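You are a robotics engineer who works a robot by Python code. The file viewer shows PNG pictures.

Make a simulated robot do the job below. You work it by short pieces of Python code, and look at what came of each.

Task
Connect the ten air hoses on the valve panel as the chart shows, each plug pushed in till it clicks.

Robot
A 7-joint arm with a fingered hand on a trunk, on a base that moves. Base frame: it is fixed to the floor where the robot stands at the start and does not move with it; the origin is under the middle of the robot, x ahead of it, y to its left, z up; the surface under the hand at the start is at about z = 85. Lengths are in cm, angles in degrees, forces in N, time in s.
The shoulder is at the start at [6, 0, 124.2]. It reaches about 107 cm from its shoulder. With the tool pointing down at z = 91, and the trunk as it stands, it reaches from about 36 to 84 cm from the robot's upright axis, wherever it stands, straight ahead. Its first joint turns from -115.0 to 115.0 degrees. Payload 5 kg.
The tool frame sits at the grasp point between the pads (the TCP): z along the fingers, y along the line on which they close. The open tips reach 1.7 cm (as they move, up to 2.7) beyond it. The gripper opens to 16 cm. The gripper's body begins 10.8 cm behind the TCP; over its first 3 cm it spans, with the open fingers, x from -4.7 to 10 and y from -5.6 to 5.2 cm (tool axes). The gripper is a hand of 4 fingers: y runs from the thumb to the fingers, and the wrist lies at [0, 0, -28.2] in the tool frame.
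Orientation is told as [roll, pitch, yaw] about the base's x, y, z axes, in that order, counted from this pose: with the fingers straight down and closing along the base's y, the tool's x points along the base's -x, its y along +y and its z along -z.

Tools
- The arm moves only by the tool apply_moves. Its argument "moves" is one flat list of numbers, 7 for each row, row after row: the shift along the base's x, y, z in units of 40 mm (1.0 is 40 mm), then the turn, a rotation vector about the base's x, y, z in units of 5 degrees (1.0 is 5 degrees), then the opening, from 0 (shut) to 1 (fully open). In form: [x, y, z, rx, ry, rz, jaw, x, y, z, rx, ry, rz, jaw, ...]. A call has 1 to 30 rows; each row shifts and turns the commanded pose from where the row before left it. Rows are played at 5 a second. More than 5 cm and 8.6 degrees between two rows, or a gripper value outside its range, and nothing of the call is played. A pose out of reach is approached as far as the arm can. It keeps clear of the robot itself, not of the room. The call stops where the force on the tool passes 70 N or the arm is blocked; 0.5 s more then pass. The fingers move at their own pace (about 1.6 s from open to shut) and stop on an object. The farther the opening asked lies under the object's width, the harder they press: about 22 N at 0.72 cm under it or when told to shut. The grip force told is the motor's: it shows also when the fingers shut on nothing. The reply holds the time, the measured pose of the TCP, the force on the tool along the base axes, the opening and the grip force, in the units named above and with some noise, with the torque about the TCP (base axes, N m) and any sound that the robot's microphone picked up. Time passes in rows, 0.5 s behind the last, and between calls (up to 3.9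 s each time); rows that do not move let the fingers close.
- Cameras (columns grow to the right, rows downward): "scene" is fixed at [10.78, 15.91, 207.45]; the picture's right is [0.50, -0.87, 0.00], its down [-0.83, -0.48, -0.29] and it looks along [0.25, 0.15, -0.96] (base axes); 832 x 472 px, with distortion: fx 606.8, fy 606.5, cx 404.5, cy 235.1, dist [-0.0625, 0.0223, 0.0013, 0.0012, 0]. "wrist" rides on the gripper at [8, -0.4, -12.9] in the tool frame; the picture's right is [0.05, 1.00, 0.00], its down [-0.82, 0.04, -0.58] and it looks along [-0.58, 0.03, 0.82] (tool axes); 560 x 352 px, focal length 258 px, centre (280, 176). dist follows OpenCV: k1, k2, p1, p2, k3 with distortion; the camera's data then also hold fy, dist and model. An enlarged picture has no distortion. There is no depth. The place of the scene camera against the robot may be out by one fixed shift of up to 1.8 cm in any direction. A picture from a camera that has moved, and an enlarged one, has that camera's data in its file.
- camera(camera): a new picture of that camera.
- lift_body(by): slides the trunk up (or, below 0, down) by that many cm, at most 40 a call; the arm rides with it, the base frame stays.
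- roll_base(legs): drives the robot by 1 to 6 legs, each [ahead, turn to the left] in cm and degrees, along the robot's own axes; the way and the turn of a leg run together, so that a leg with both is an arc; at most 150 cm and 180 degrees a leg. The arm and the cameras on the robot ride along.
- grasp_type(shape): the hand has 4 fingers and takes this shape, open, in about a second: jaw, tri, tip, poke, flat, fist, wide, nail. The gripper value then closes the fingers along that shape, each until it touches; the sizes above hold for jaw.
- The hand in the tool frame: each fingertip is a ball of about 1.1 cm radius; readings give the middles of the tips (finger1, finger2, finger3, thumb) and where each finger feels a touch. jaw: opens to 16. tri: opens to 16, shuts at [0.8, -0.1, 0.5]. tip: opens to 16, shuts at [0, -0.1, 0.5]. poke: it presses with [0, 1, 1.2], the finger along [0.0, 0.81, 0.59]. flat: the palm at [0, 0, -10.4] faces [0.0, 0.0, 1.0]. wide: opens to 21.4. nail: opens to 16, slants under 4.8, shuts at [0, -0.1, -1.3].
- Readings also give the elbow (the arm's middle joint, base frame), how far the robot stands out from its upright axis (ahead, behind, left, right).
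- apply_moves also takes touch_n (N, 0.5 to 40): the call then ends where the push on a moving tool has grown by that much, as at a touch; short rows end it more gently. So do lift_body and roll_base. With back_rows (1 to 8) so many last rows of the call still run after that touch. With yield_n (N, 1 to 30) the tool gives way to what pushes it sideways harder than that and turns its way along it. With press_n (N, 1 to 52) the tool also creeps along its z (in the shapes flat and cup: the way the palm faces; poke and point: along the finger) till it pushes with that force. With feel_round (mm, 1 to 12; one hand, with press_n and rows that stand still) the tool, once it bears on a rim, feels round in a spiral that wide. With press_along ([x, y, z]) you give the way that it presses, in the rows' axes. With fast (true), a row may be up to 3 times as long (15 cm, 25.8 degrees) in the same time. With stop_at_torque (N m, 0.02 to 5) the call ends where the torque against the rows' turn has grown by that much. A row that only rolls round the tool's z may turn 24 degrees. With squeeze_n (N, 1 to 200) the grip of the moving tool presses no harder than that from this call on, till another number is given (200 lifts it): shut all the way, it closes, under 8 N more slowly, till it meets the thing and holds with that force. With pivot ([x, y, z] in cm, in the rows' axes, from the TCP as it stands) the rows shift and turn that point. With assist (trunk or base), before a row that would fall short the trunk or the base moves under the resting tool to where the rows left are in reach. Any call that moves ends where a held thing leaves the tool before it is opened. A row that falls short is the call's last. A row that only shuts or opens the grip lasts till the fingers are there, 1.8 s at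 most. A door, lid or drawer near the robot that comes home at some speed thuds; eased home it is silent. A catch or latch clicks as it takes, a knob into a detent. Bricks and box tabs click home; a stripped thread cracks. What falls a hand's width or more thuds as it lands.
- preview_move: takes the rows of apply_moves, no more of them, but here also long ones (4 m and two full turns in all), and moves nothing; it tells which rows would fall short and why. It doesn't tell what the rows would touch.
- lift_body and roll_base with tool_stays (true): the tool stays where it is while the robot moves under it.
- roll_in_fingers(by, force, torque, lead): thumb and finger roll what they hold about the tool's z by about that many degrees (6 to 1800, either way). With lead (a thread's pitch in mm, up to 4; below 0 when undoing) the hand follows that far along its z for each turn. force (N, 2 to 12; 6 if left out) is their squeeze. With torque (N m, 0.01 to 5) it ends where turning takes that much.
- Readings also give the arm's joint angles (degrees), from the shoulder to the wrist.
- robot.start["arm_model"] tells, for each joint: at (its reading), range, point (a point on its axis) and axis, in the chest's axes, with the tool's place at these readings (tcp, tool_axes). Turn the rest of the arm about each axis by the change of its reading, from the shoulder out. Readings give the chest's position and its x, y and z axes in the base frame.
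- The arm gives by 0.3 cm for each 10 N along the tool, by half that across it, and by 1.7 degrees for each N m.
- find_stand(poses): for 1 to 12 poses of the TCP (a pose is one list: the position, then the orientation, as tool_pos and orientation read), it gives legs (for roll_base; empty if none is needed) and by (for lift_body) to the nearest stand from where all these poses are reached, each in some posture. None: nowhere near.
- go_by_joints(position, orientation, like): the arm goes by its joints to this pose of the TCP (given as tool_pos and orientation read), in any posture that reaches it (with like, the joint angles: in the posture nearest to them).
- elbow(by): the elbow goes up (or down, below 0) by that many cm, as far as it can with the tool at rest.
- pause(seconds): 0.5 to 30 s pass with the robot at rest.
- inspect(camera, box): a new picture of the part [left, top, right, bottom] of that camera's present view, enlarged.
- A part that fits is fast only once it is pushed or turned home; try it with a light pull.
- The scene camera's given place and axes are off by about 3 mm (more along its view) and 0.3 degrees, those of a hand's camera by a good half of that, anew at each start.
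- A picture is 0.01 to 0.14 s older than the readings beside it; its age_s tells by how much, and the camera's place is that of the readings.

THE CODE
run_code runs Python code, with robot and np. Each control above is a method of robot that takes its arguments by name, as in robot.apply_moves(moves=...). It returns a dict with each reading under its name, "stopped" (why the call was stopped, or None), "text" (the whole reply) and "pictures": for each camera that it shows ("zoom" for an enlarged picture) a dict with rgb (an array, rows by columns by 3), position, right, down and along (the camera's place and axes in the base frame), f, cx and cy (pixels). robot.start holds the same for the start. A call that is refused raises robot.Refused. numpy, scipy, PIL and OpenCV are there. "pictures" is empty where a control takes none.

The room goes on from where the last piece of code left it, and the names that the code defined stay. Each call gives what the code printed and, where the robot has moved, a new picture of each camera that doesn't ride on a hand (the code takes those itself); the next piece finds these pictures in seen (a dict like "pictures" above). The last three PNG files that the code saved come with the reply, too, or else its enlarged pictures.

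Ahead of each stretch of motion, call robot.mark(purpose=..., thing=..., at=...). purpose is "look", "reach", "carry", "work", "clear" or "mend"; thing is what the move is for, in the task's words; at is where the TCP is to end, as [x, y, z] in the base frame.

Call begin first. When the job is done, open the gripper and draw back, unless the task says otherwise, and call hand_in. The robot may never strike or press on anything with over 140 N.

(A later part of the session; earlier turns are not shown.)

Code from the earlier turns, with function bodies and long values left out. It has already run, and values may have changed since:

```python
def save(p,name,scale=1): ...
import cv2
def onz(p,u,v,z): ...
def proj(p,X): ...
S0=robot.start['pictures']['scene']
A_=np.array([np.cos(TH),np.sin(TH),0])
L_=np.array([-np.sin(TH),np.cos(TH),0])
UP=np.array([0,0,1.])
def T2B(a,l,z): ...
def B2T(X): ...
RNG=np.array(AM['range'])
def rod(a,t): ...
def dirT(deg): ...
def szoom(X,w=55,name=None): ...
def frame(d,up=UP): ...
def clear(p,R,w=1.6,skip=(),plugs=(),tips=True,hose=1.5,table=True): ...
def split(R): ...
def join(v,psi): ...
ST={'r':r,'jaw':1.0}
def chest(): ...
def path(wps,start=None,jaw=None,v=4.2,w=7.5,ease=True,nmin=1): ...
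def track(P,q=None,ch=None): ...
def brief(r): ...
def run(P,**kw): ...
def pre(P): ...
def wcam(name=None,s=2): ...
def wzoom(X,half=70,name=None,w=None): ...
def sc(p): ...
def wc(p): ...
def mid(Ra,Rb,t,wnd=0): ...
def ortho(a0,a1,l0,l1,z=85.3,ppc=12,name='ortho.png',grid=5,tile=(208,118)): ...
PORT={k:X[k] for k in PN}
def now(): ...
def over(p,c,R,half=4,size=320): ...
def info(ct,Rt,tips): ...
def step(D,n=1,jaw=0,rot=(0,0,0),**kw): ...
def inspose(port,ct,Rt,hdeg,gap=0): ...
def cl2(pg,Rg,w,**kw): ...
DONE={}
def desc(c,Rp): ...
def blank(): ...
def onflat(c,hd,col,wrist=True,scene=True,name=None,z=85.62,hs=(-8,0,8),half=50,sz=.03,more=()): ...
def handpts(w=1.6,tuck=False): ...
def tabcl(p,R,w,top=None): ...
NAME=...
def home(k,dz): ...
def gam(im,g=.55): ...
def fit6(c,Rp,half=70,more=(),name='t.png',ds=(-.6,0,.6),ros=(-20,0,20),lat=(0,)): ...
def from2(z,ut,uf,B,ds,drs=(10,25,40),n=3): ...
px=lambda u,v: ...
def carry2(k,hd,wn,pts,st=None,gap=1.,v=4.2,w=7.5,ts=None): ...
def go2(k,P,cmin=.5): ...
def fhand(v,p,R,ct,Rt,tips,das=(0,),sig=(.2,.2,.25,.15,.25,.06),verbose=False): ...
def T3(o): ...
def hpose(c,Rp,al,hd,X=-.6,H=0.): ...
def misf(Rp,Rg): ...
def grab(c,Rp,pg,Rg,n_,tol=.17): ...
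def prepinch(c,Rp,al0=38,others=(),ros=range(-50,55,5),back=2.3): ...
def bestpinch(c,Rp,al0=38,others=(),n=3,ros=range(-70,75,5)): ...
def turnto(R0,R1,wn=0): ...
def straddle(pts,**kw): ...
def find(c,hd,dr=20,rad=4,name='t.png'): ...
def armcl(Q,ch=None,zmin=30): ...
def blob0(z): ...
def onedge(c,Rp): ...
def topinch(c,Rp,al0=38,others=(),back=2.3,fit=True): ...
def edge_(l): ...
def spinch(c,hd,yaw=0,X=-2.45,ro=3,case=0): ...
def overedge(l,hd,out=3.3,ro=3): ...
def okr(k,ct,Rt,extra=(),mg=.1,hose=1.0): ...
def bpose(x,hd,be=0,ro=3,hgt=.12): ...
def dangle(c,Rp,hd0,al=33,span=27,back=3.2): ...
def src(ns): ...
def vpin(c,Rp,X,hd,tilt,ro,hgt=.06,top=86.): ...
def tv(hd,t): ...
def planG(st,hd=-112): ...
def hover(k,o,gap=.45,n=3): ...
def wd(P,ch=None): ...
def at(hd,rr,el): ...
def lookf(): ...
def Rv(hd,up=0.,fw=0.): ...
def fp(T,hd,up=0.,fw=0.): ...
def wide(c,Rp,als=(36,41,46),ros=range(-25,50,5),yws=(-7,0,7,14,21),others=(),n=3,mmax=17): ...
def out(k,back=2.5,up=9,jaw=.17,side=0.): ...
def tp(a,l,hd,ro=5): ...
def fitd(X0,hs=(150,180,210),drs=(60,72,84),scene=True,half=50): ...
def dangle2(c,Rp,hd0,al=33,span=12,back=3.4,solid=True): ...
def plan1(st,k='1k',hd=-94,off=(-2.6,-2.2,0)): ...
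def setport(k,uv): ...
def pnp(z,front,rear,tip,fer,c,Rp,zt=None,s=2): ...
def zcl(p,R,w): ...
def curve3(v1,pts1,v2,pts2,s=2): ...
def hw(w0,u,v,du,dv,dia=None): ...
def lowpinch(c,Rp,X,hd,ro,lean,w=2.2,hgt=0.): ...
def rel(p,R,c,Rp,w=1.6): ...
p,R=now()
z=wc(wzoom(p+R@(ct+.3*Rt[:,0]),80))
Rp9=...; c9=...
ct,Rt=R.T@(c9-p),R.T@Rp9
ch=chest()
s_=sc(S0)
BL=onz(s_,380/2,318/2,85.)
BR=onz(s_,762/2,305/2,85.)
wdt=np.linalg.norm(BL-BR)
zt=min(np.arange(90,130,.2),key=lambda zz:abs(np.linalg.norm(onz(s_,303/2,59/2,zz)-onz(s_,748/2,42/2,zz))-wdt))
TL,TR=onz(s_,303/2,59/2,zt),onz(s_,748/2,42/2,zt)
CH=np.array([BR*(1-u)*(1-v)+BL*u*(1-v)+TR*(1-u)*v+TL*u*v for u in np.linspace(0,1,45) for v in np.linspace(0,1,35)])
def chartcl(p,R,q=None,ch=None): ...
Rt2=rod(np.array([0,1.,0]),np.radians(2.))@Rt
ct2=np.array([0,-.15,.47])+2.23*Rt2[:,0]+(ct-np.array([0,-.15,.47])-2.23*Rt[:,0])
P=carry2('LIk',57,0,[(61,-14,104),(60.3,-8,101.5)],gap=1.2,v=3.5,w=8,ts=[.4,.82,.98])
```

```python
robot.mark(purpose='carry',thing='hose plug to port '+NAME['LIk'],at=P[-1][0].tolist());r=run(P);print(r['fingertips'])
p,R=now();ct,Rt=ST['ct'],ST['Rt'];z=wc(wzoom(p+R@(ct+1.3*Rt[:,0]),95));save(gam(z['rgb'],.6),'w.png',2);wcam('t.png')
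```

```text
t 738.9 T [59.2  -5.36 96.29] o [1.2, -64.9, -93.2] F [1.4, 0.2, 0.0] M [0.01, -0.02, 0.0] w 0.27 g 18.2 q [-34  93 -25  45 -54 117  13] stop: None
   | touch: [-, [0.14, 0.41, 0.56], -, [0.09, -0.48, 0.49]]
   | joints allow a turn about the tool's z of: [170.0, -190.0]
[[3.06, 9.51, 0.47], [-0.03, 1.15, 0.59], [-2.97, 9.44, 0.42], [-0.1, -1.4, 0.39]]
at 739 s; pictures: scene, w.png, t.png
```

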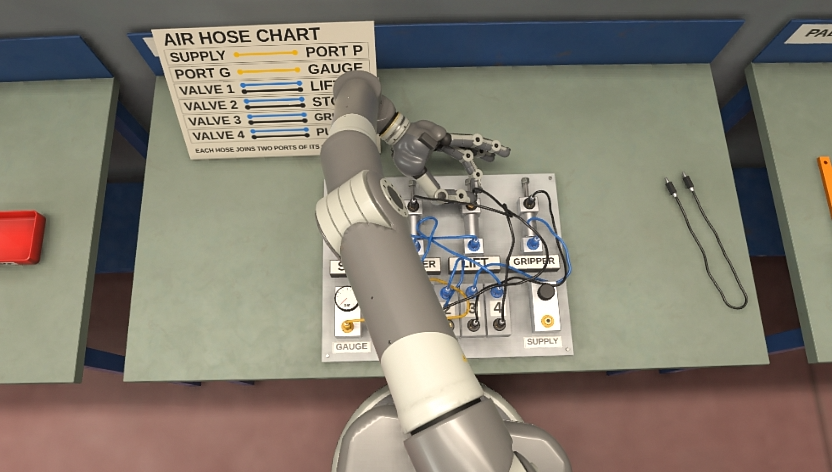

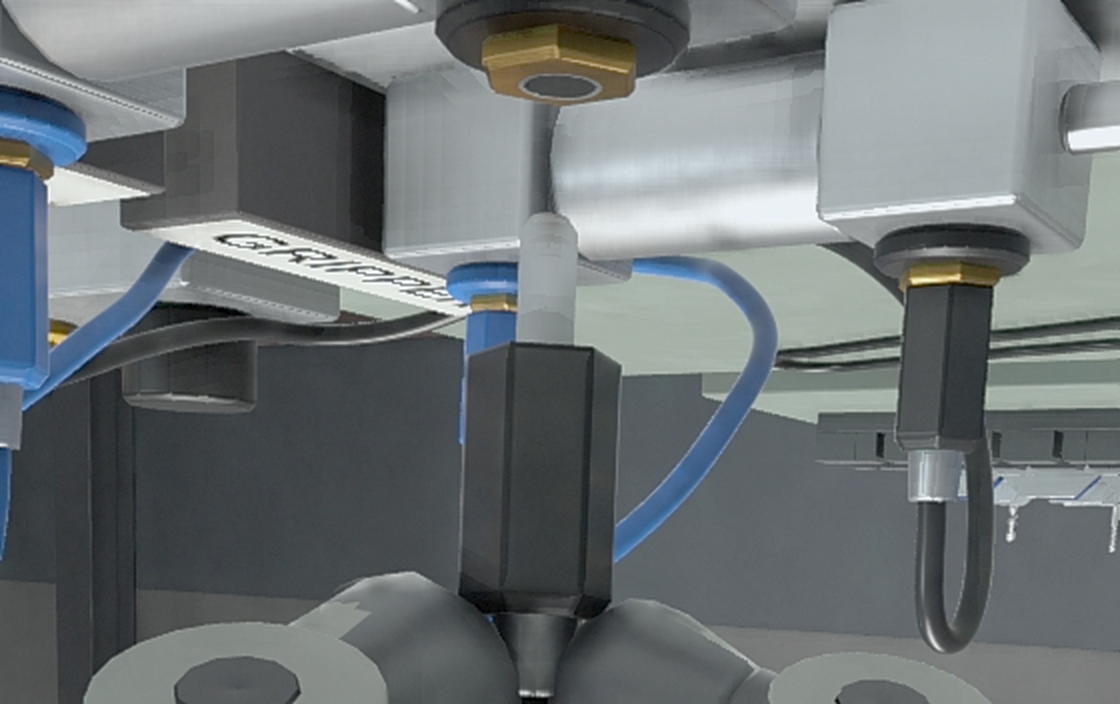

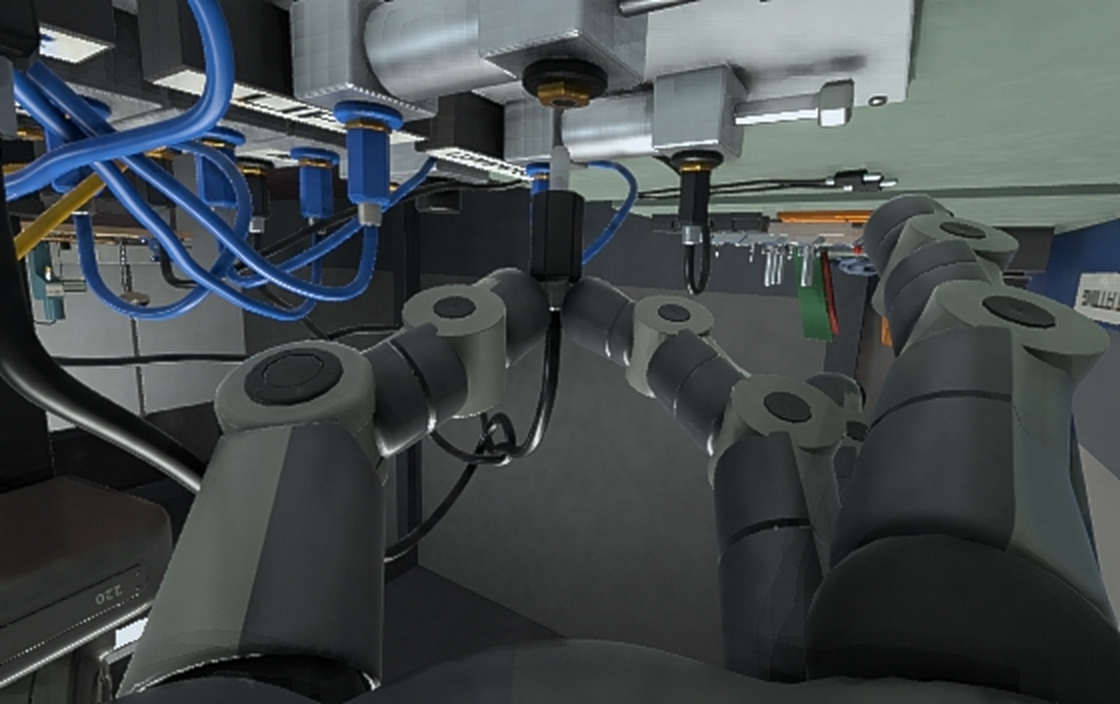

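```python
c9,Rp9=pnp(z,[(466,354),(512,342),(592,346),(621,366)],[(458,593),(503,599),(581,603),(611,602)],(550,211),(536,696),p+R@ct,R@Rt,None)
print(desc(c9,Rp9),rel(p,R,c9,Rp9,.25));print(info(R.T@(c9-p),R.T@Rp9,ST['r']['fingertips']))
tip=c9+2.7*Rp9[:,0];print('tip-port',B2T(tip-PORT['LIk']),proj(z,PORT['LIk'])*2)
zs=szoom(PORT['LIk']+2*UP,20);im=gam(zs['rgb'],.6).copy()
for X,col in ((PORT['LIk'],(0,255,0)),(tip,(255,0,0)),(c9-2.1*Rp9[:,0],(0,0,255))):
    u,v=proj(zs,X);cv2.circle(im,(int(u),int(v)),3,col,-1)
save(im,'s.png',1.5);save(gam(over(zs,c9,Rp9,4,400),.6),'t.png',1.5)
```

```text
rms 1.14
[58.83 -5.9  93.83] hd -125 droop 89 roll 3 (array([-2.19,  1.35,  0.11]), array([-2.12, -1.2 ,  0.15]))
c [ 1.87 -0.11  1.59] alpha 63.4 side -0.6 pinch X -2.22 H 0.12
tip-port [0.01 0.09 1.16] [558.07  89.78]
at 739 s; pictures: s.png, t.png
```

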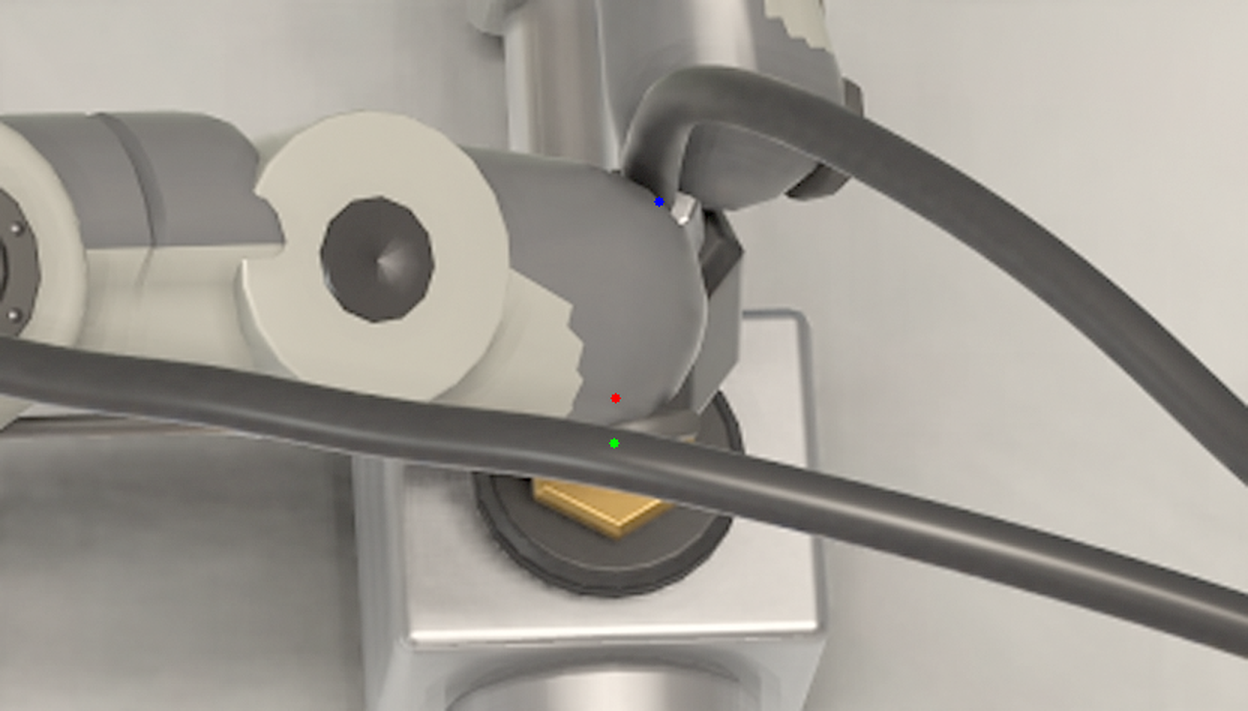

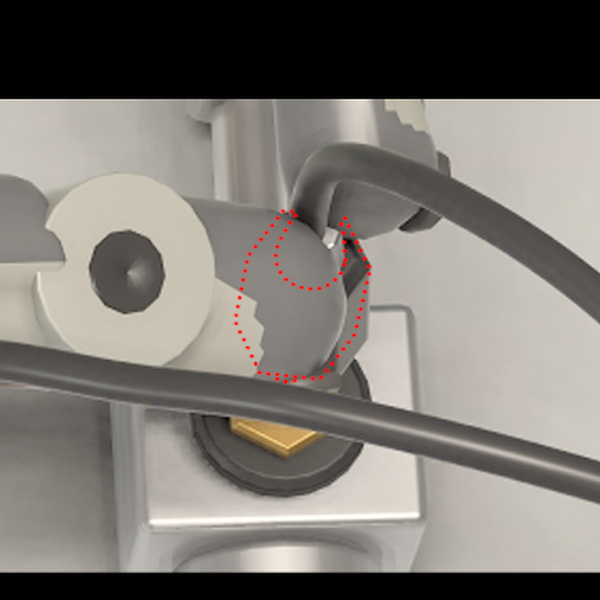

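```python
ST['ct'],ST['Rt']=R.T@(c9-p),R.T@Rp9;ct,Rt=ST['ct'],ST['Rt'];z0=ST['r']['tool_pos'][2]
robot.mark(purpose='work',thing='hose plug into port '+NAME['LIk'],at=(p-2.6*UP).tolist())
D=.07*R[:,1]
m=[*((D-.5*UP)/4),0,0,0,0]+[0,0,-.3/4,0,0,0,0]*2+[0,0,-.22/4,0,0,0,0]*4
r=robot.apply_moves(moves=[float(x) for x in m],touch_n=6,squeeze_n=22);ST['r']=r;brief(r);print('depth',round(z0-r['tool_pos'][2]-1.16,2))
p,R=now();z=wc(wzoom(p+R@(ct+.8*Rt[:,0]),85));save(gam(z['rgb'],.6),'w.png',2);blank()
```

```text
t 740.8 T [59.22 -5.29 94.43] o [1.5, -64.5, -93.5] F [0.4, -0.7, 4.4] M [-0.03, 0.0, -0.04] w 0.28 g 22.6 q [-33  96 -25  40 -54 118  13] stop: None
   | touch: [-, [0.09, 0.33, 0.58], -, [0.09, -0.49, 0.49]]
   | joints allow a turn about the tool's z of: [170.0, -190.0]
depth 0.7
at 741 s; pictures: scene, w.png, t.png
```

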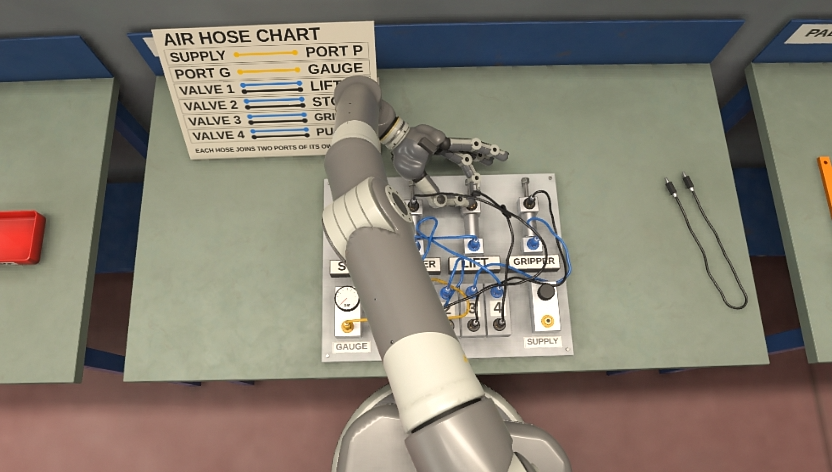

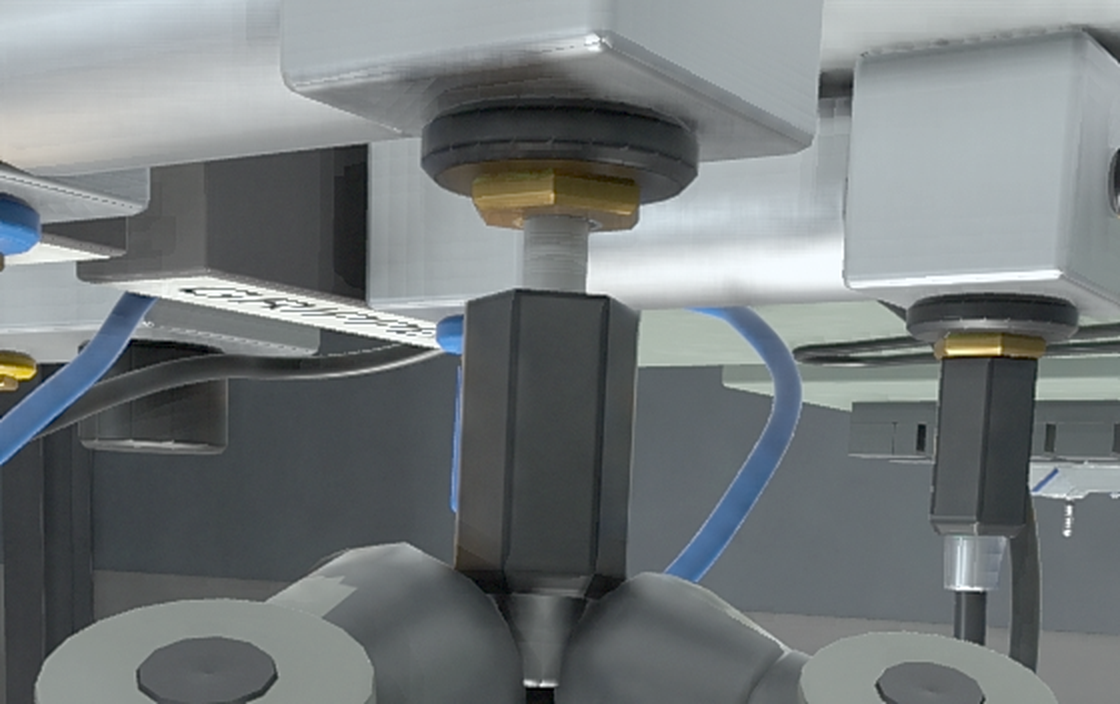

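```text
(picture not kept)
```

```python
print(home('LIk',1.25));print(ST['r']['text'])
p,R=now();z=wc(wzoom(p+R@(ct+.8*Rt[:,0]),85));save(gam(z['rgb'],.6),'w.png',2)
```

```text
push F [-1.6, -1.5, 19.4] snap True None ['heard: snap']
pull F [-1.2, -1.0, -8.7]
c [ 1.88 -0.1   1.84] alpha 61.8 side -0.1 pinch X -2.28 H 0.26 q 0.57 tilt 2.9  | tip-port [-0.18 -0.2  -1.48] portshift [-0.19  0.09 -0.12] 0.22
True
time_s: 743.2
tool_pos: [53.24, 26.12, 93.87]
orientation: [0.3, -64.5, -92.4]
force: [-1.2, -1.0, -8.7]
wrist_torque: [0.07, 0.0, 0.03]
width: 0.32
finger_force: 22.3
shape: tip
fingertips: [[2.97, 9.38, 0.42], [0.04, 1.11, 0.61], [-3.01, 9.35, 0.39], [-0.04, -1.31, 0.46]]
touch: [-, [0.17, 0.4, 0.59], -, [0.17, -0.42, 0.55]]
joint angles: [-32.5, 96.6, -24.9, 39.6, -53.8, 118.5, 12.2]
elbow: [28.97, 32.03, 129.7]
joints allow a turn about the tool's z of: [170.0, -190.0]
trunk travel left (down, up): [-98.5, 0.5]
robot x, y, heading: [0.11, 0.12, 21.8]
stands out: [75.6, 30.2, 34.5, 34.5]
chest position: [-0.02, 0.0, 137.59]
chest axes: [[0.9279, 0.3729, -0.0006], [-0.3729, 0.9279, -0.0001], [0.0005, 0.0003, 1.0]]
at 743 s; pictures: scene, t.png, w.png
```

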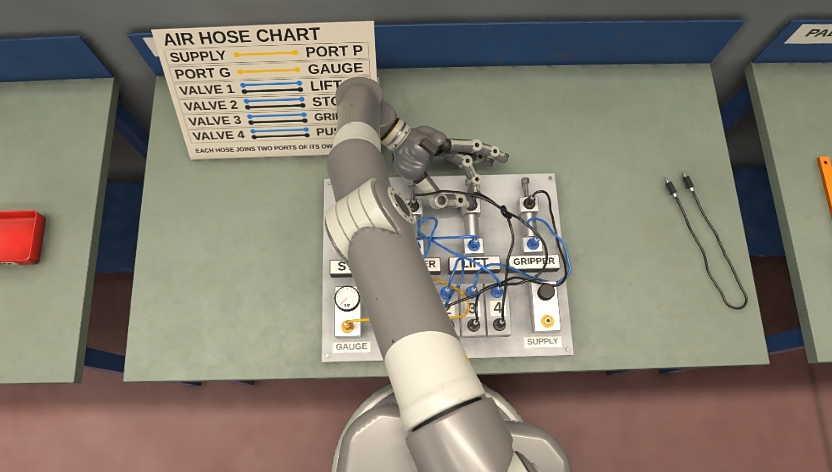

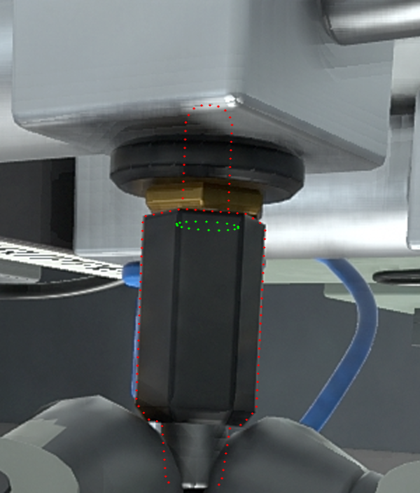

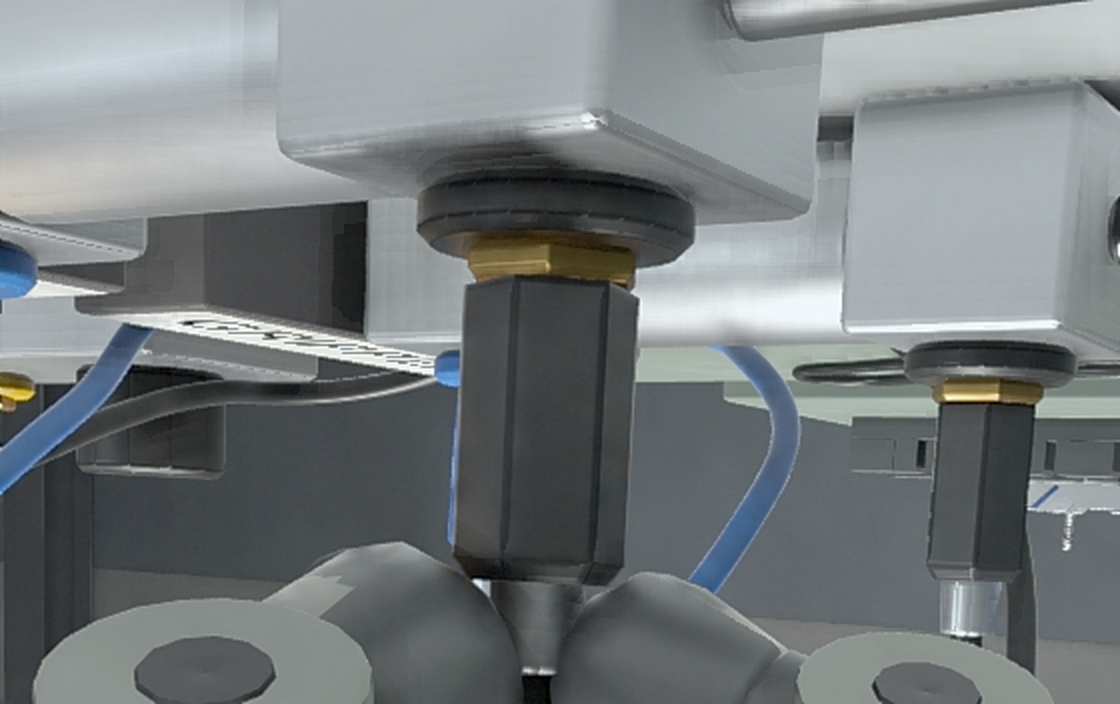

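```python
p,R=now();va,qa=split(R)
W=[(p+1.6*dirT(45)+1.0*UP,join(tv(55,60),qa-2),.17),(T2B(63,-4.5,98),join(tv(48,42),qa-10),.17),(T2B(65,-6,106),join(tv(35,18),qa-24),.17)]
P=path(W,jaw=.17,v=2.5,w=6);print(len(P),pre(P),wd(P));print([chartcl(a,b)[0] for a,b,j in P]);print([[x for x in cl2(a,b,2.7) if x[1] not in('chart','LIk')][0][:2] for a,b,j in P])
c1,R1p=onflat(T2B(63,-50.3,85.62),17,'K',wrist=False,name='t.png')
```

```text
11 every row is in reach [76, 76, 76, 75, 74, 73, 71, 70, 68, 67, 66]
[5.5, 5.8, 6.8, 7.1, 7.7, 8.7, 10.1, 11.7, 13.5, 15.5, 16.6]
[(1.5, 'PUk'), (1.6, 'PUk'), (2.4, 'PUk'), (3.6, 'PUk'), (4.9, 'PUk'), (6.1, 'PUk'), (7.4, 'PUk'), (8.9, 'PUk'), (10.7, 'PUk'), (12.5, 'PUk'), (13.3, 'PUk')]
plug [ 63.14 -50.25  85.62] hd 21 droop -2 roll 0 q 0.61 s 2.7
at 743 s; pictures: scene, t.png
```

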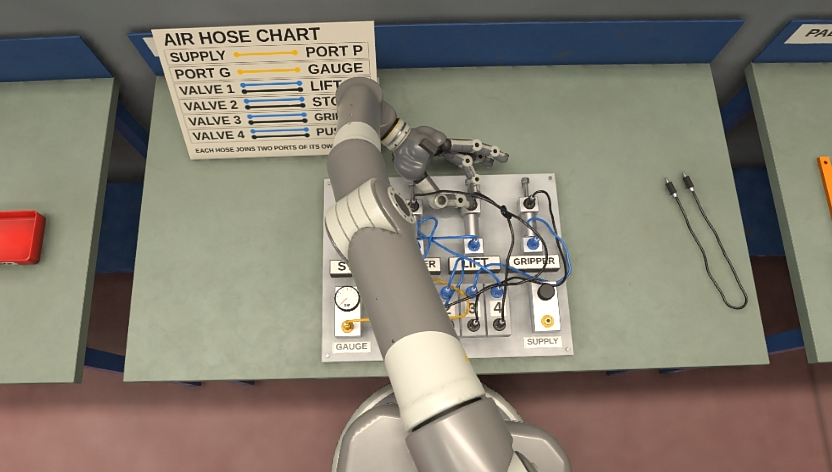

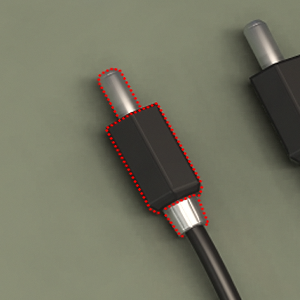

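```python
robot.mark(purpose='clear',thing='hose plug in port '+NAME['LIk'],at=P[-1][0].tolist())
step([0,0,-.15],1,.17);r=run(P,touch_n=7);print(DONE.keys())
ortho(22,75,-68,-20,z=85.3,ppc=14,name='t.png');wcam('w.png')
```

```text
t 750.3 T [ 64.91  -5.81 106.39] o [1.3, -18.3, -116.8] F [-0.4, 0.1, 0.4] M [-0.03, 0.0, -0.02] w 2.58 g 0.1 q [-16  56 -10  76 -23  75  38] stop: None
   | joints allow a turn about the tool's z of: [200.0, -230.0]
dict_keys(['3b', 'GRk', '3k', 'GRb', 'P', 'GA', '1b', 'STb', '2b', 'G', 'LIb', '4b', 'PUb', '4k', 'PUk', '1k', 'LIk'])
at 750 s; pictures: scene, t.png, w.png
```

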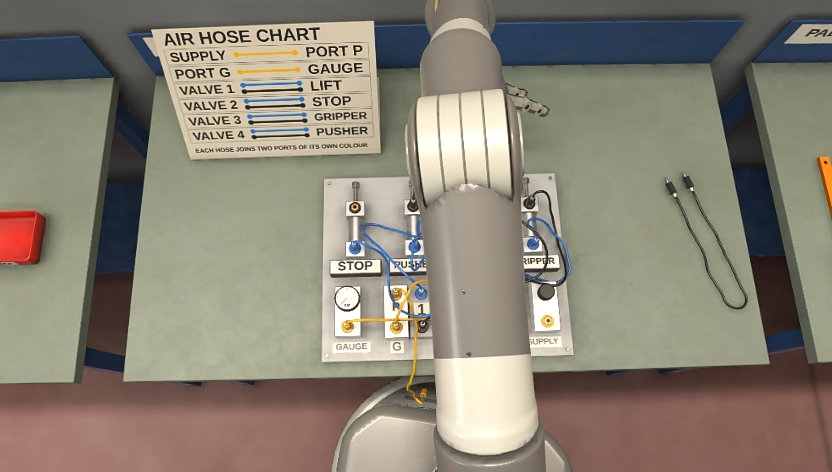

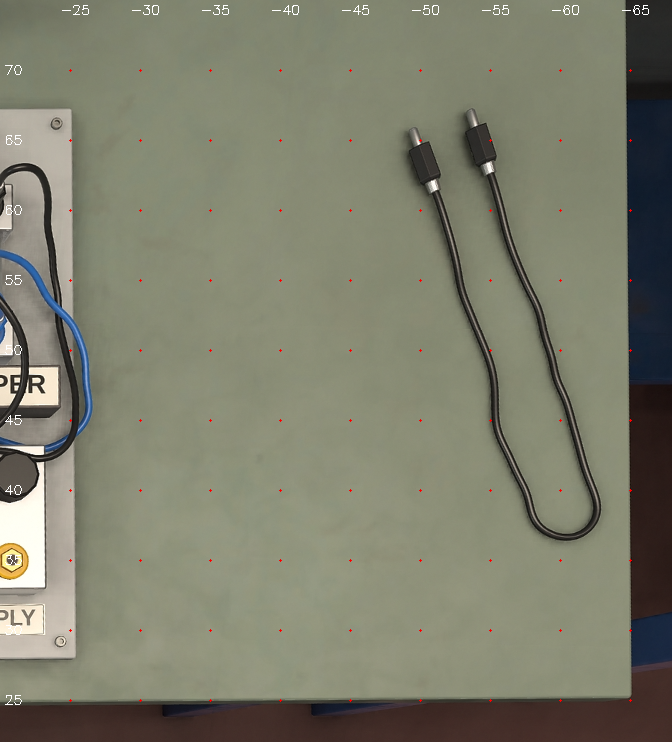

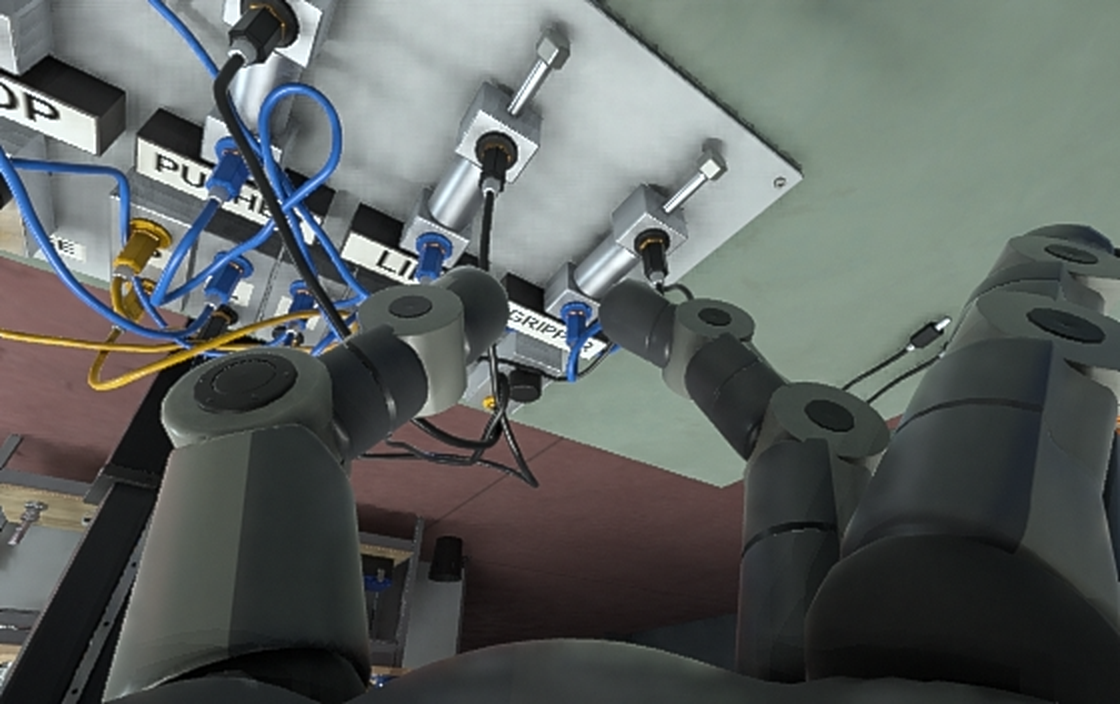

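```python
p0,R0=now();x0=c1-2.75*dirT(20)
def bp(a,l,hd,ro=4,dz=0.): 
    p_,R_=bpose(T2B(a,l,0),hd,ro=ro,hgt=.12);return (p_+dz*UP,R_,0)
pg,Rg=bpose(x0,20,ro=4);f=turnto(R0,Rg,0)
def drag_pts():
    W=[bp(62.3,-49.9,52),bp(62.8,-47,103),bp(60.4,-43.7,144),bp(55,-41,168),bp(46,-39.7,182),bp(37,-40.3,195),bp(31,-42.4,212)]
    l=-46.5;hd=218;e=edge_(l);d=dirT(hd);da=-(d@A_)
    for pa,dz in ((e+1.0,0),(e-.7,-.05),(e-4.2+2.15*da-.25,-.75)): W.append(bp(pa,l+(pa-e)*(d@L_)/(d@A_),hd,dz=dz))
    return W
for wn in (0,-1):
    f=turnto(R0,Rg,wn)
P1=path([(T2B(63,-20,107),f(.3),.12),(T2B(60.5,-40,100),f(.72),.09),(pg+3.5*UP,Rg,.09)],w=8.3,v=4.5)
print(len(P1),pre(P1),wd(P1),track(P1)[1:])
P2=path(drag_pts(),start=(pg,Rg),jaw=0,v=2.6,w=8);print(len(P2),wd(P2))
Q,e,m=track(P1+[(pg,Rg,0)]+P2[1:]);print(e,m.round(),Q[len(P1)].round(),Q[-1].round(),[min(zcl(a,b,.3)[0] for a,b,j in P2[:-3]),min(tabcl(a,b,.3) for a,b,j in P2),min(cl2(a,b,.3)[1][0] for a,b,j in P2)])
```

```text
turn 168
turn 168
turn -192
26 every row is in reach [67, 66, 66, 65, 65, 65, 65, 64, 64, 65, 65, 65, 65, 66, 67, 67, 68, 69, 70, 71, 72, 73, 75, 76, 77, 78] (np.float64(0.01953378559898972), array([ 87.2 ,  56.18,  88.26,  18.44, 125.86,  74.7 ,   1.26]))
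35 [79, 79, 80, 80, 80, 80, 79, 79, 79, 79, 78, 78, 77, 76, 76, 74, 73, 72, 70, 68, 65, 63, 61, 59, 57, 56, 54, 53, 52, 52, 52, 52, 53, 53, 54]
15.632473368070949 [50. 43. 60.  1. 98. 42.  1.] [ 27. 106. -86.  12.  64.  91. 170.] [ 62. 111. -27.   3. -11. 118. -61.] [0.21, np.float64(0.2068275214786564), 9.3]
at 750 s; pictures: scene
```

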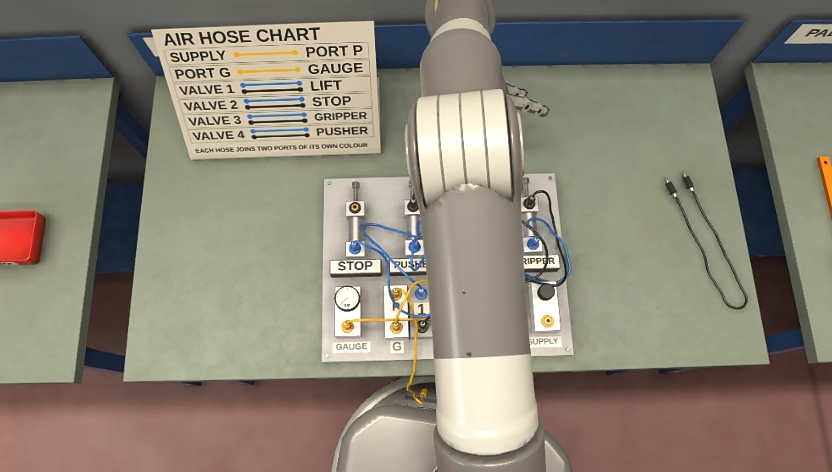

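```python
def bp(a,l,hd,ro=4,dz=0.,be=0): 
    p_,R_=bpose(T2B(a,l,0),hd,be=be,ro=ro,hgt=.08);return (p_+dz*UP,R_,0)
xa,xl,_=B2T(x0);pg,Rg,_=bp(xa,xl,33,be=0);print(Rg[:,2].round(2));f=turnto(R0,Rg,0)
P1=path([(T2B(63.5,-20,107),f(.3),.12),(T2B(61,-40,106),f(.72),.09),(pg+17.5*UP,Rg,.09)],w=8.3,v=4.5)
print(len(P1),pre(P1),wd(P1)[-1]);Q,e,m=track(P1);print(e,m.round(),Q[-1].round())
ch2=np.array(chest(),float);ch2[2]-=14
P2=path(drag_pts(),start=(pg,Rg),jaw=0,v=2.6,w=8)
Q2,e,m=track([0,(pg+3.5*UP,Rg,0),(pg+2*UP,Rg,0),(pg,Rg,0)]+P2[1:],q=Q[-1],ch=ch2);print(e,m.round(),Q2[2].round(),Q2[-1].round(),max(wd(P2,ch2)))
```

```text
[-0.06  0.03 -1.  ]
turn -179
24 every row is in reach 76
0.0008225746649381349 [ 93.  71.  97.  37. 140.  71.  21.] [ 19.  81. -50.  39.  24.  93. 151.]
0.019728638016103105 [ 47.  59.  90.  30. 132.  70.  21.] [ 18.  86. -55.  37.  31.  93. 151.] [ 65.  44.   3. 113.  -8.  23. -24.] 77
at 750 s; pictures: scene
```

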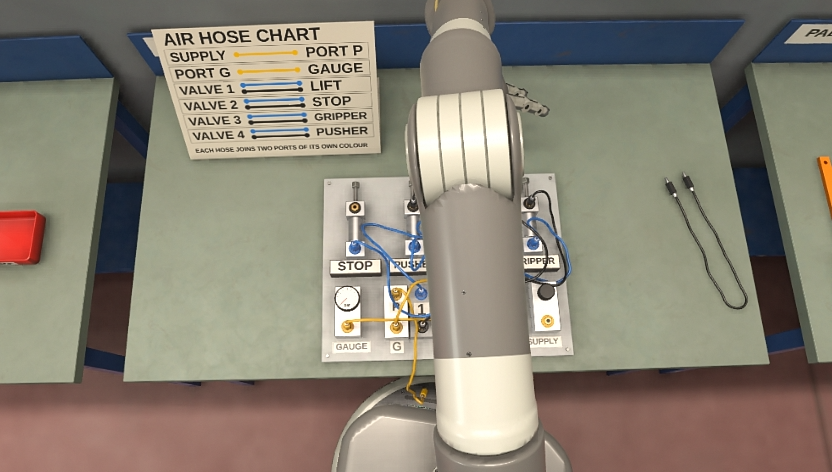

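```python
robot.mark(purpose='reach',thing='black hose plug',at=pg.tolist());r=run(P1)
r=robot.lift_body(by=-14);ST['r']=r;brief(r)
w=wc(wcam());im=w['rgb'].copy()
for X,col in ((c1+2.7*dirT(20),(255,0,0)),(c1-2.1*dirT(20),(0,255,0)),(x0,(0,0,255))):
    u,v=proj(w,X);cv2.circle(im,(int(round(u)),int(round(v))),1,col,-1)
save(im,'w.png',2);blank()
```

```text
t 755.3 T [ 60.33 -51.05 104.74] o [4.0, 0.4, 64.4] F [0.3, 0.0, -0.1] M [-0.01, -0.03, 0.0] w 1.44 g 0.1 q [ 19  80 -45  40  19  91 153] stop: None
   | joints allow a turn about the tool's z of: [20.0, -350.0]
t 757.5 T [ 60.31 -51.01  90.58] o [3.9, 0.4, 64.7] F [0.2, -0.3, -0.8] M [0.0, 0.01, -0.03] w 1.44 g 0.0 q [ 20  79 -44  40  19  91 153] stop: None
at 757 s; pictures: scene, w.png, t.png
```

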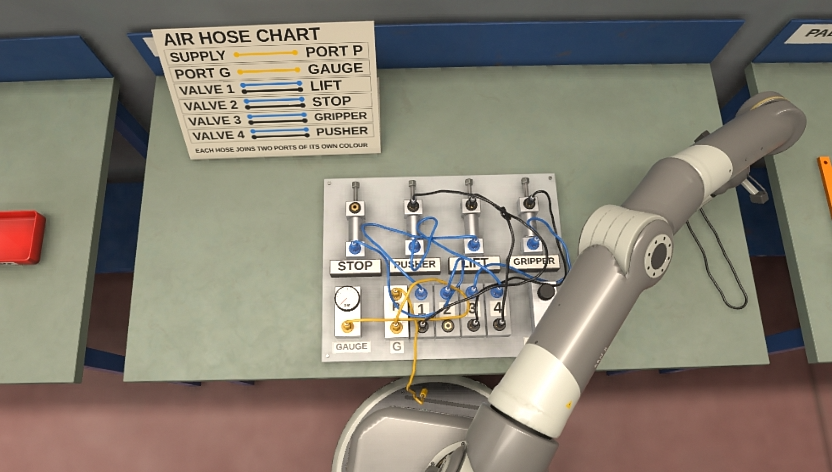

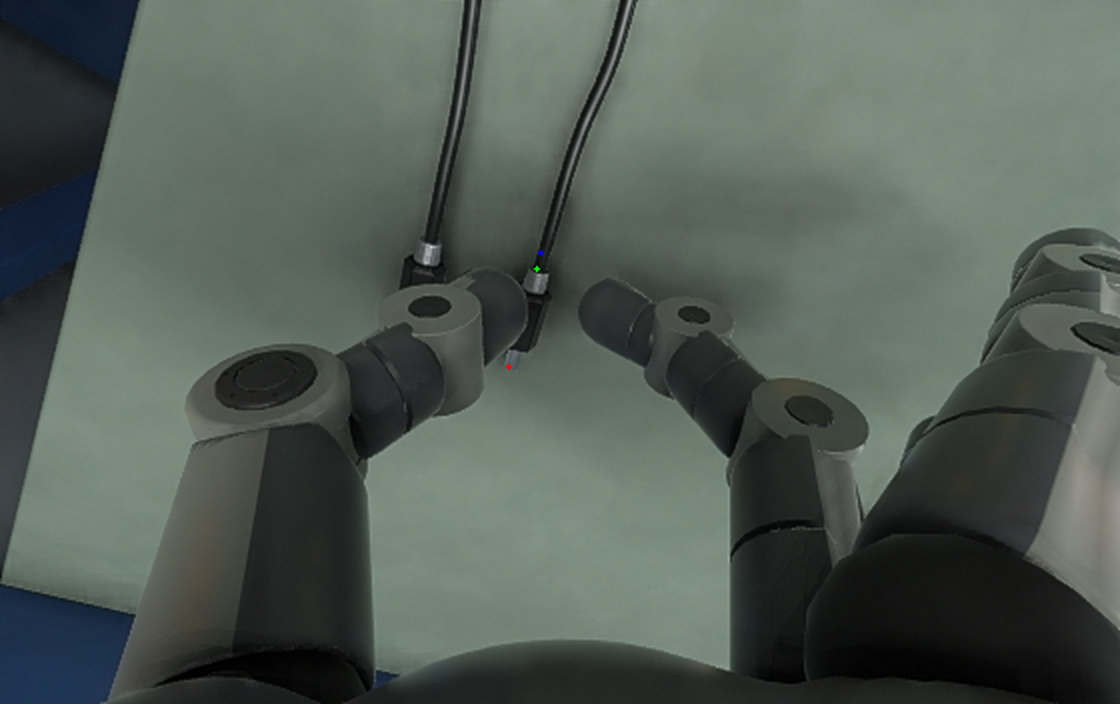

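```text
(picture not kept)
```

```python
r=run(path([(pg+.08*Rg[:,1],Rg,.09)],v=2.),touch_n=5)
if not r['stopped']:
    r=step([0,0,0],1,0,squeeze_n=4);brief(r)
    p,R=now();print(zcl(p,R,.3))
    P2=path(drag_pts(),start=(pg+.08*Rg[:,1],Rg),jaw=0,v=2.6,w=8);print(len(P2),pre(P2[:21]))
    robot.mark(purpose='carry',thing='black hose plug to the bench edge',at=P2[-1][0].tolist());r=run(P2[:21])
wcam('w.png');blank()
```

```text
t 759.2 T [ 60.44 -50.97  87.24] o [4.1, 0.5, 64.2] F [0.5, 0.2, -0.2] M [-0.01, 0.02, 0.02] w 1.44 g 0.0 q [ 20  83 -44  37  20  89 155] stop: None
   | joints allow a turn about the tool's z of: [20.0, -350.0]
t 760.3 T [ 60.42 -51.04  87.17] o [4.0, 0.5, 64.2] F [0.0, 0.8, 0.1] M [0.01, 0.0, 0.01] w 0.01 g 4.8 q [ 20  83 -44  37  20  89 155] stop: None
   | mean force: [0.14, -0.11, -0.21]
   | joints allow a turn about the tool's z of: [20.0, -350.0]
(0.19, [-0.7, -1.6, 1.9])
33 every row is in reach
t 764.8 T [ 49.35 -39.83  87.19] o [4.1, 0.2, -151.2] F [-0.2, 0.3, 2.4] M [-0.01, 0.06, -0.04] w 0.01 g 4.7 q [ 20  50 -14  97   6  37  32] stop: None
   | joints allow a turn about the tool's z of: [190.0, -250.0]
at 765 s; pictures: scene, w.png, t.png
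```

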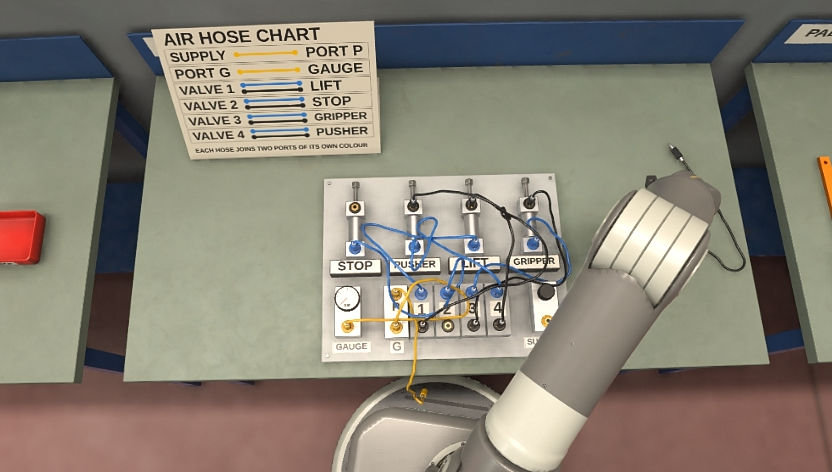

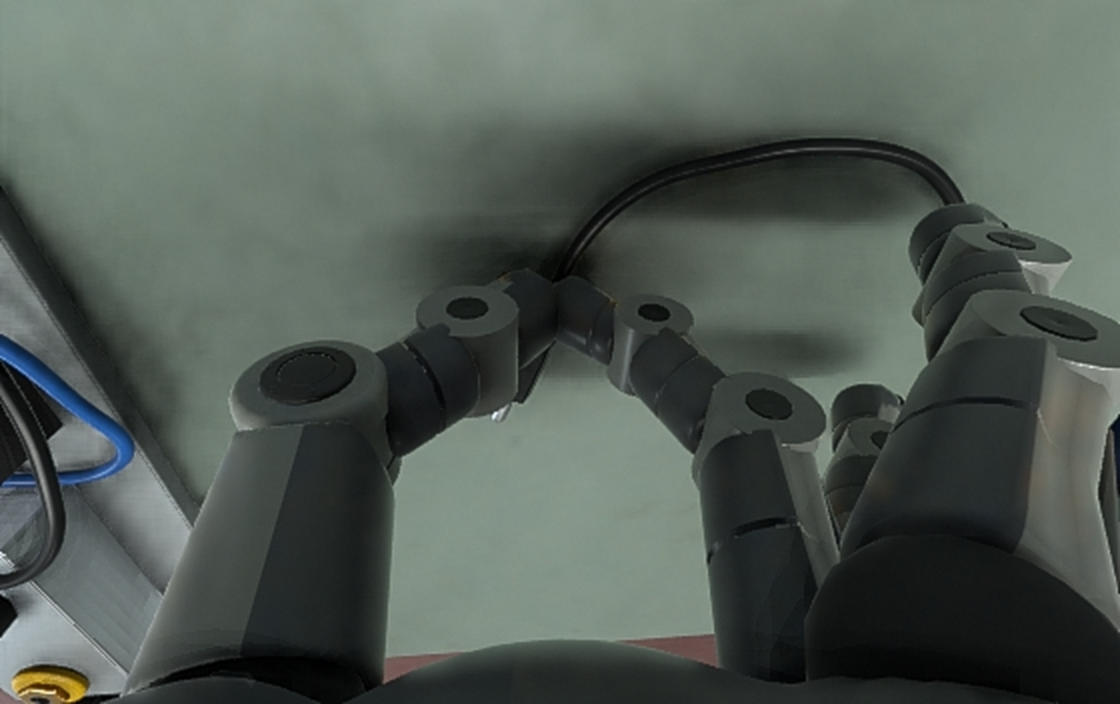

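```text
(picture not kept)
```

```python
r=run(P2[20:],touch_n=None) if False else run(P2[20:])
p,R=now();r=step([0,0,.3],1,.17);brief(r)
wcam('w.png');ortho(15,75,-68,-20,z=85.3,ppc=11,name='t.png')
```

```text
t 768.2 T [ 22.41 -48.75  86.27] o [4.0, 0.2, -110.4] F [-0.8, -0.2, -0.5] M [0.0, 0.0, 0.04] w 0.01 g 3.7 q [ 66  44   4 113  -9  23 -24] stop: None
   | joints allow a turn about the tool's z of: [270.0, -190.0]
t 768.8 T [ 22.44 -48.8   86.68] o [4.0, 0.2, -110.5] F [-0.4, 0.4, 0.2] M [0.01, -0.07, -0.02] w 1.69 g 0.1 q [ 66  43   4 113  -9  23 -24] stop: None
   | joints allow a turn about the tool's z of: [270.0, -190.0]
at 769 s; pictures: scene, w.png, t.png
```

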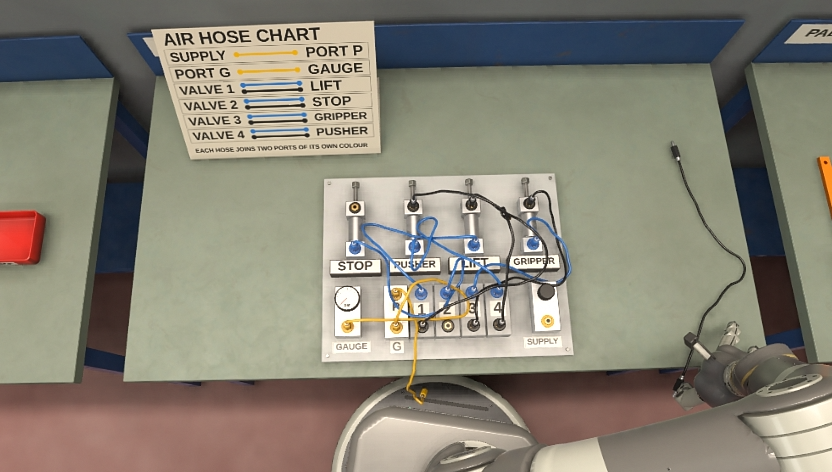

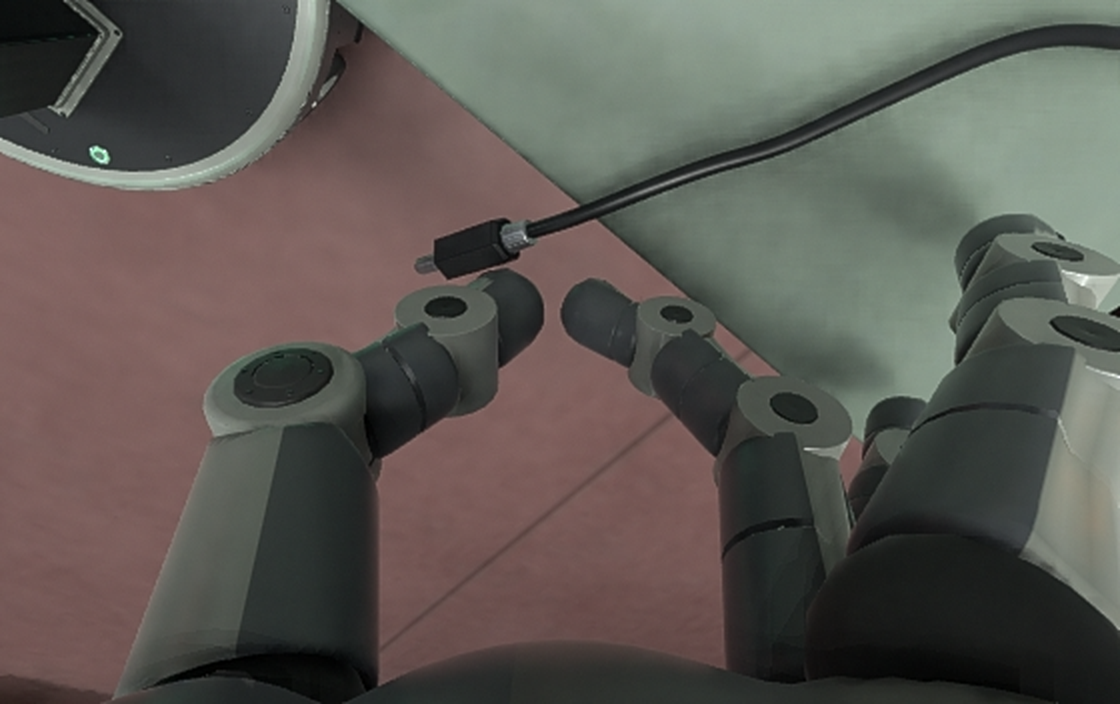

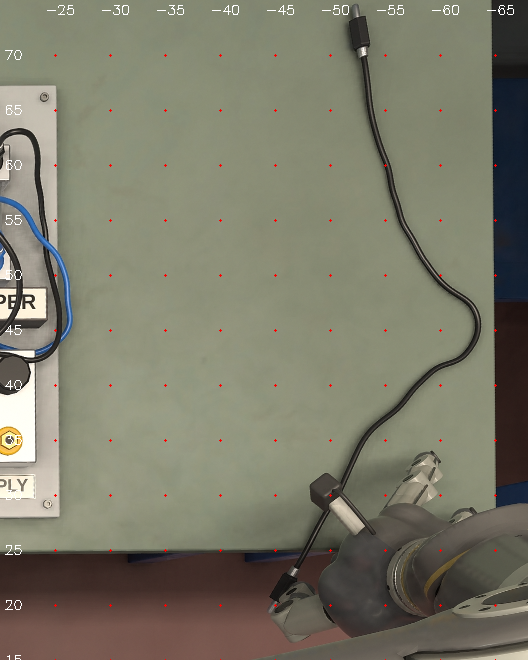

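```python
w=wc(wcam());X=onz(w,235,125,84.3);print(B2T(X))
a=szoom(X,20,'s.png');b=wc(wzoom(X,50,'w.png'));blank()
```

```text
[ 21.91 -46.04  84.3 ]
at 769 s; pictures: s.png, w.png, t.png
```

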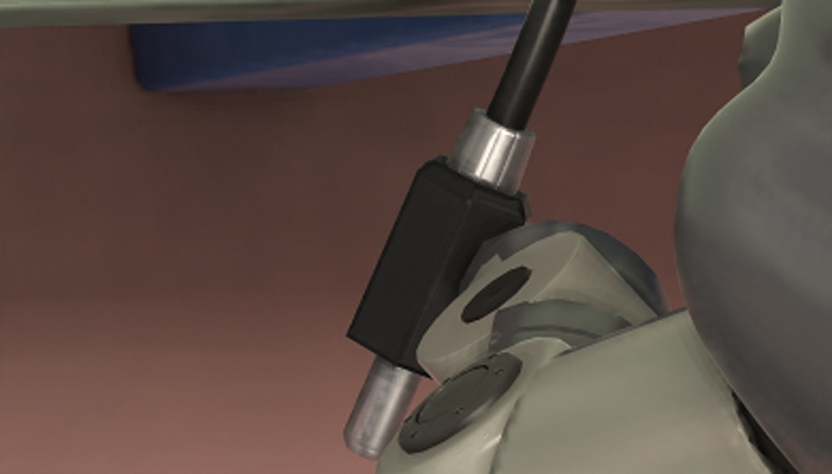

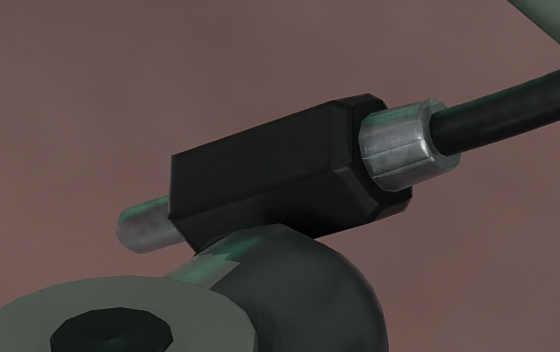

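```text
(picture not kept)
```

```python
Tt=T3([(b,120,236),(a,360,454)]);Tf=T3([(b,445,133),(a,504,122)]);print(B2T(Tt),B2T(Tf),np.linalg.norm(Tt-Tf))
d=(Tt-Tf)/np.linalg.norm(Tt-Tf);c=Tf+(Tt-Tf)*2.1/4.8
c,Rp=fit6(c,frame(d),half=50,more=[a],ds=(-.2,0,.2))
pg,Rg=bestpinch(c,Rp,35,(),5);B_=wide(c,Rp,als=(32,37),ros=range(-45,50,5),yws=(-14,-7,0,7,14))
```

```text
[ 19.36 -45.47  82.61] [ 23.5  -47.37  84.09] 4.7898742208884615
plug [ 21.77 -46.43  83.47] hd 156 droop 19 roll -7 q 0.55 s 2.4 2nd [ 21.77 -46.43  83.47]
cost 0.9 al 40 ro 30 X -0.60 H 0.00 yaw 0 cl 0.29 mis 7 sh 0.0 (11.1, 'b0', [-3, 12, -1])
cost 1.0 al 40 ro 35 X -0.60 H 0.00 yaw -7 cl 0.34 mis 2 sh 0.0 (12.8, 'b0', [-3, 12, -1])
cost 1.0 al 40 ro 30 X -0.45 H 0.00 yaw 0 cl 0.39 mis 7 sh 0.0 (11.0, 'b0', [-3, 12, -1])
cost 1.1 al 40 ro 35 X -0.30 H 0.00 yaw 0 cl 0.20 mis 2 sh 0.0 (11.6, 'b0', [-3, 12, -1])
cost 1.1 al 40 ro 35 X -0.45 H 0.00 yaw -7 cl 0.43 mis 2 sh 0.0 (12.7, 'b0', [-3, 12, -1])
[(np.float64(1.53), 32, 25, -0.6, 0, -7, 0, 12, 0.21), (np.float64(1.61), 32, 30, -0.6, 0, -14, 0, 7, 0.13), (np.float64(1.93), 32, 25, -0.4, 0, -7, 0, 12, 0.15)]
[(np.float64(0.86), 37, 30, -0.6, 0, -7, 0, 7, 0.45), (np.float64(1.01), 37, 30, -0.4, 0, 0, 0, 7, 0.11), (np.float64(1.01), 37, 35, -0.4, 0, -7, 0, 2, 0.07)]
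at 769 s; pictures: t.png
```

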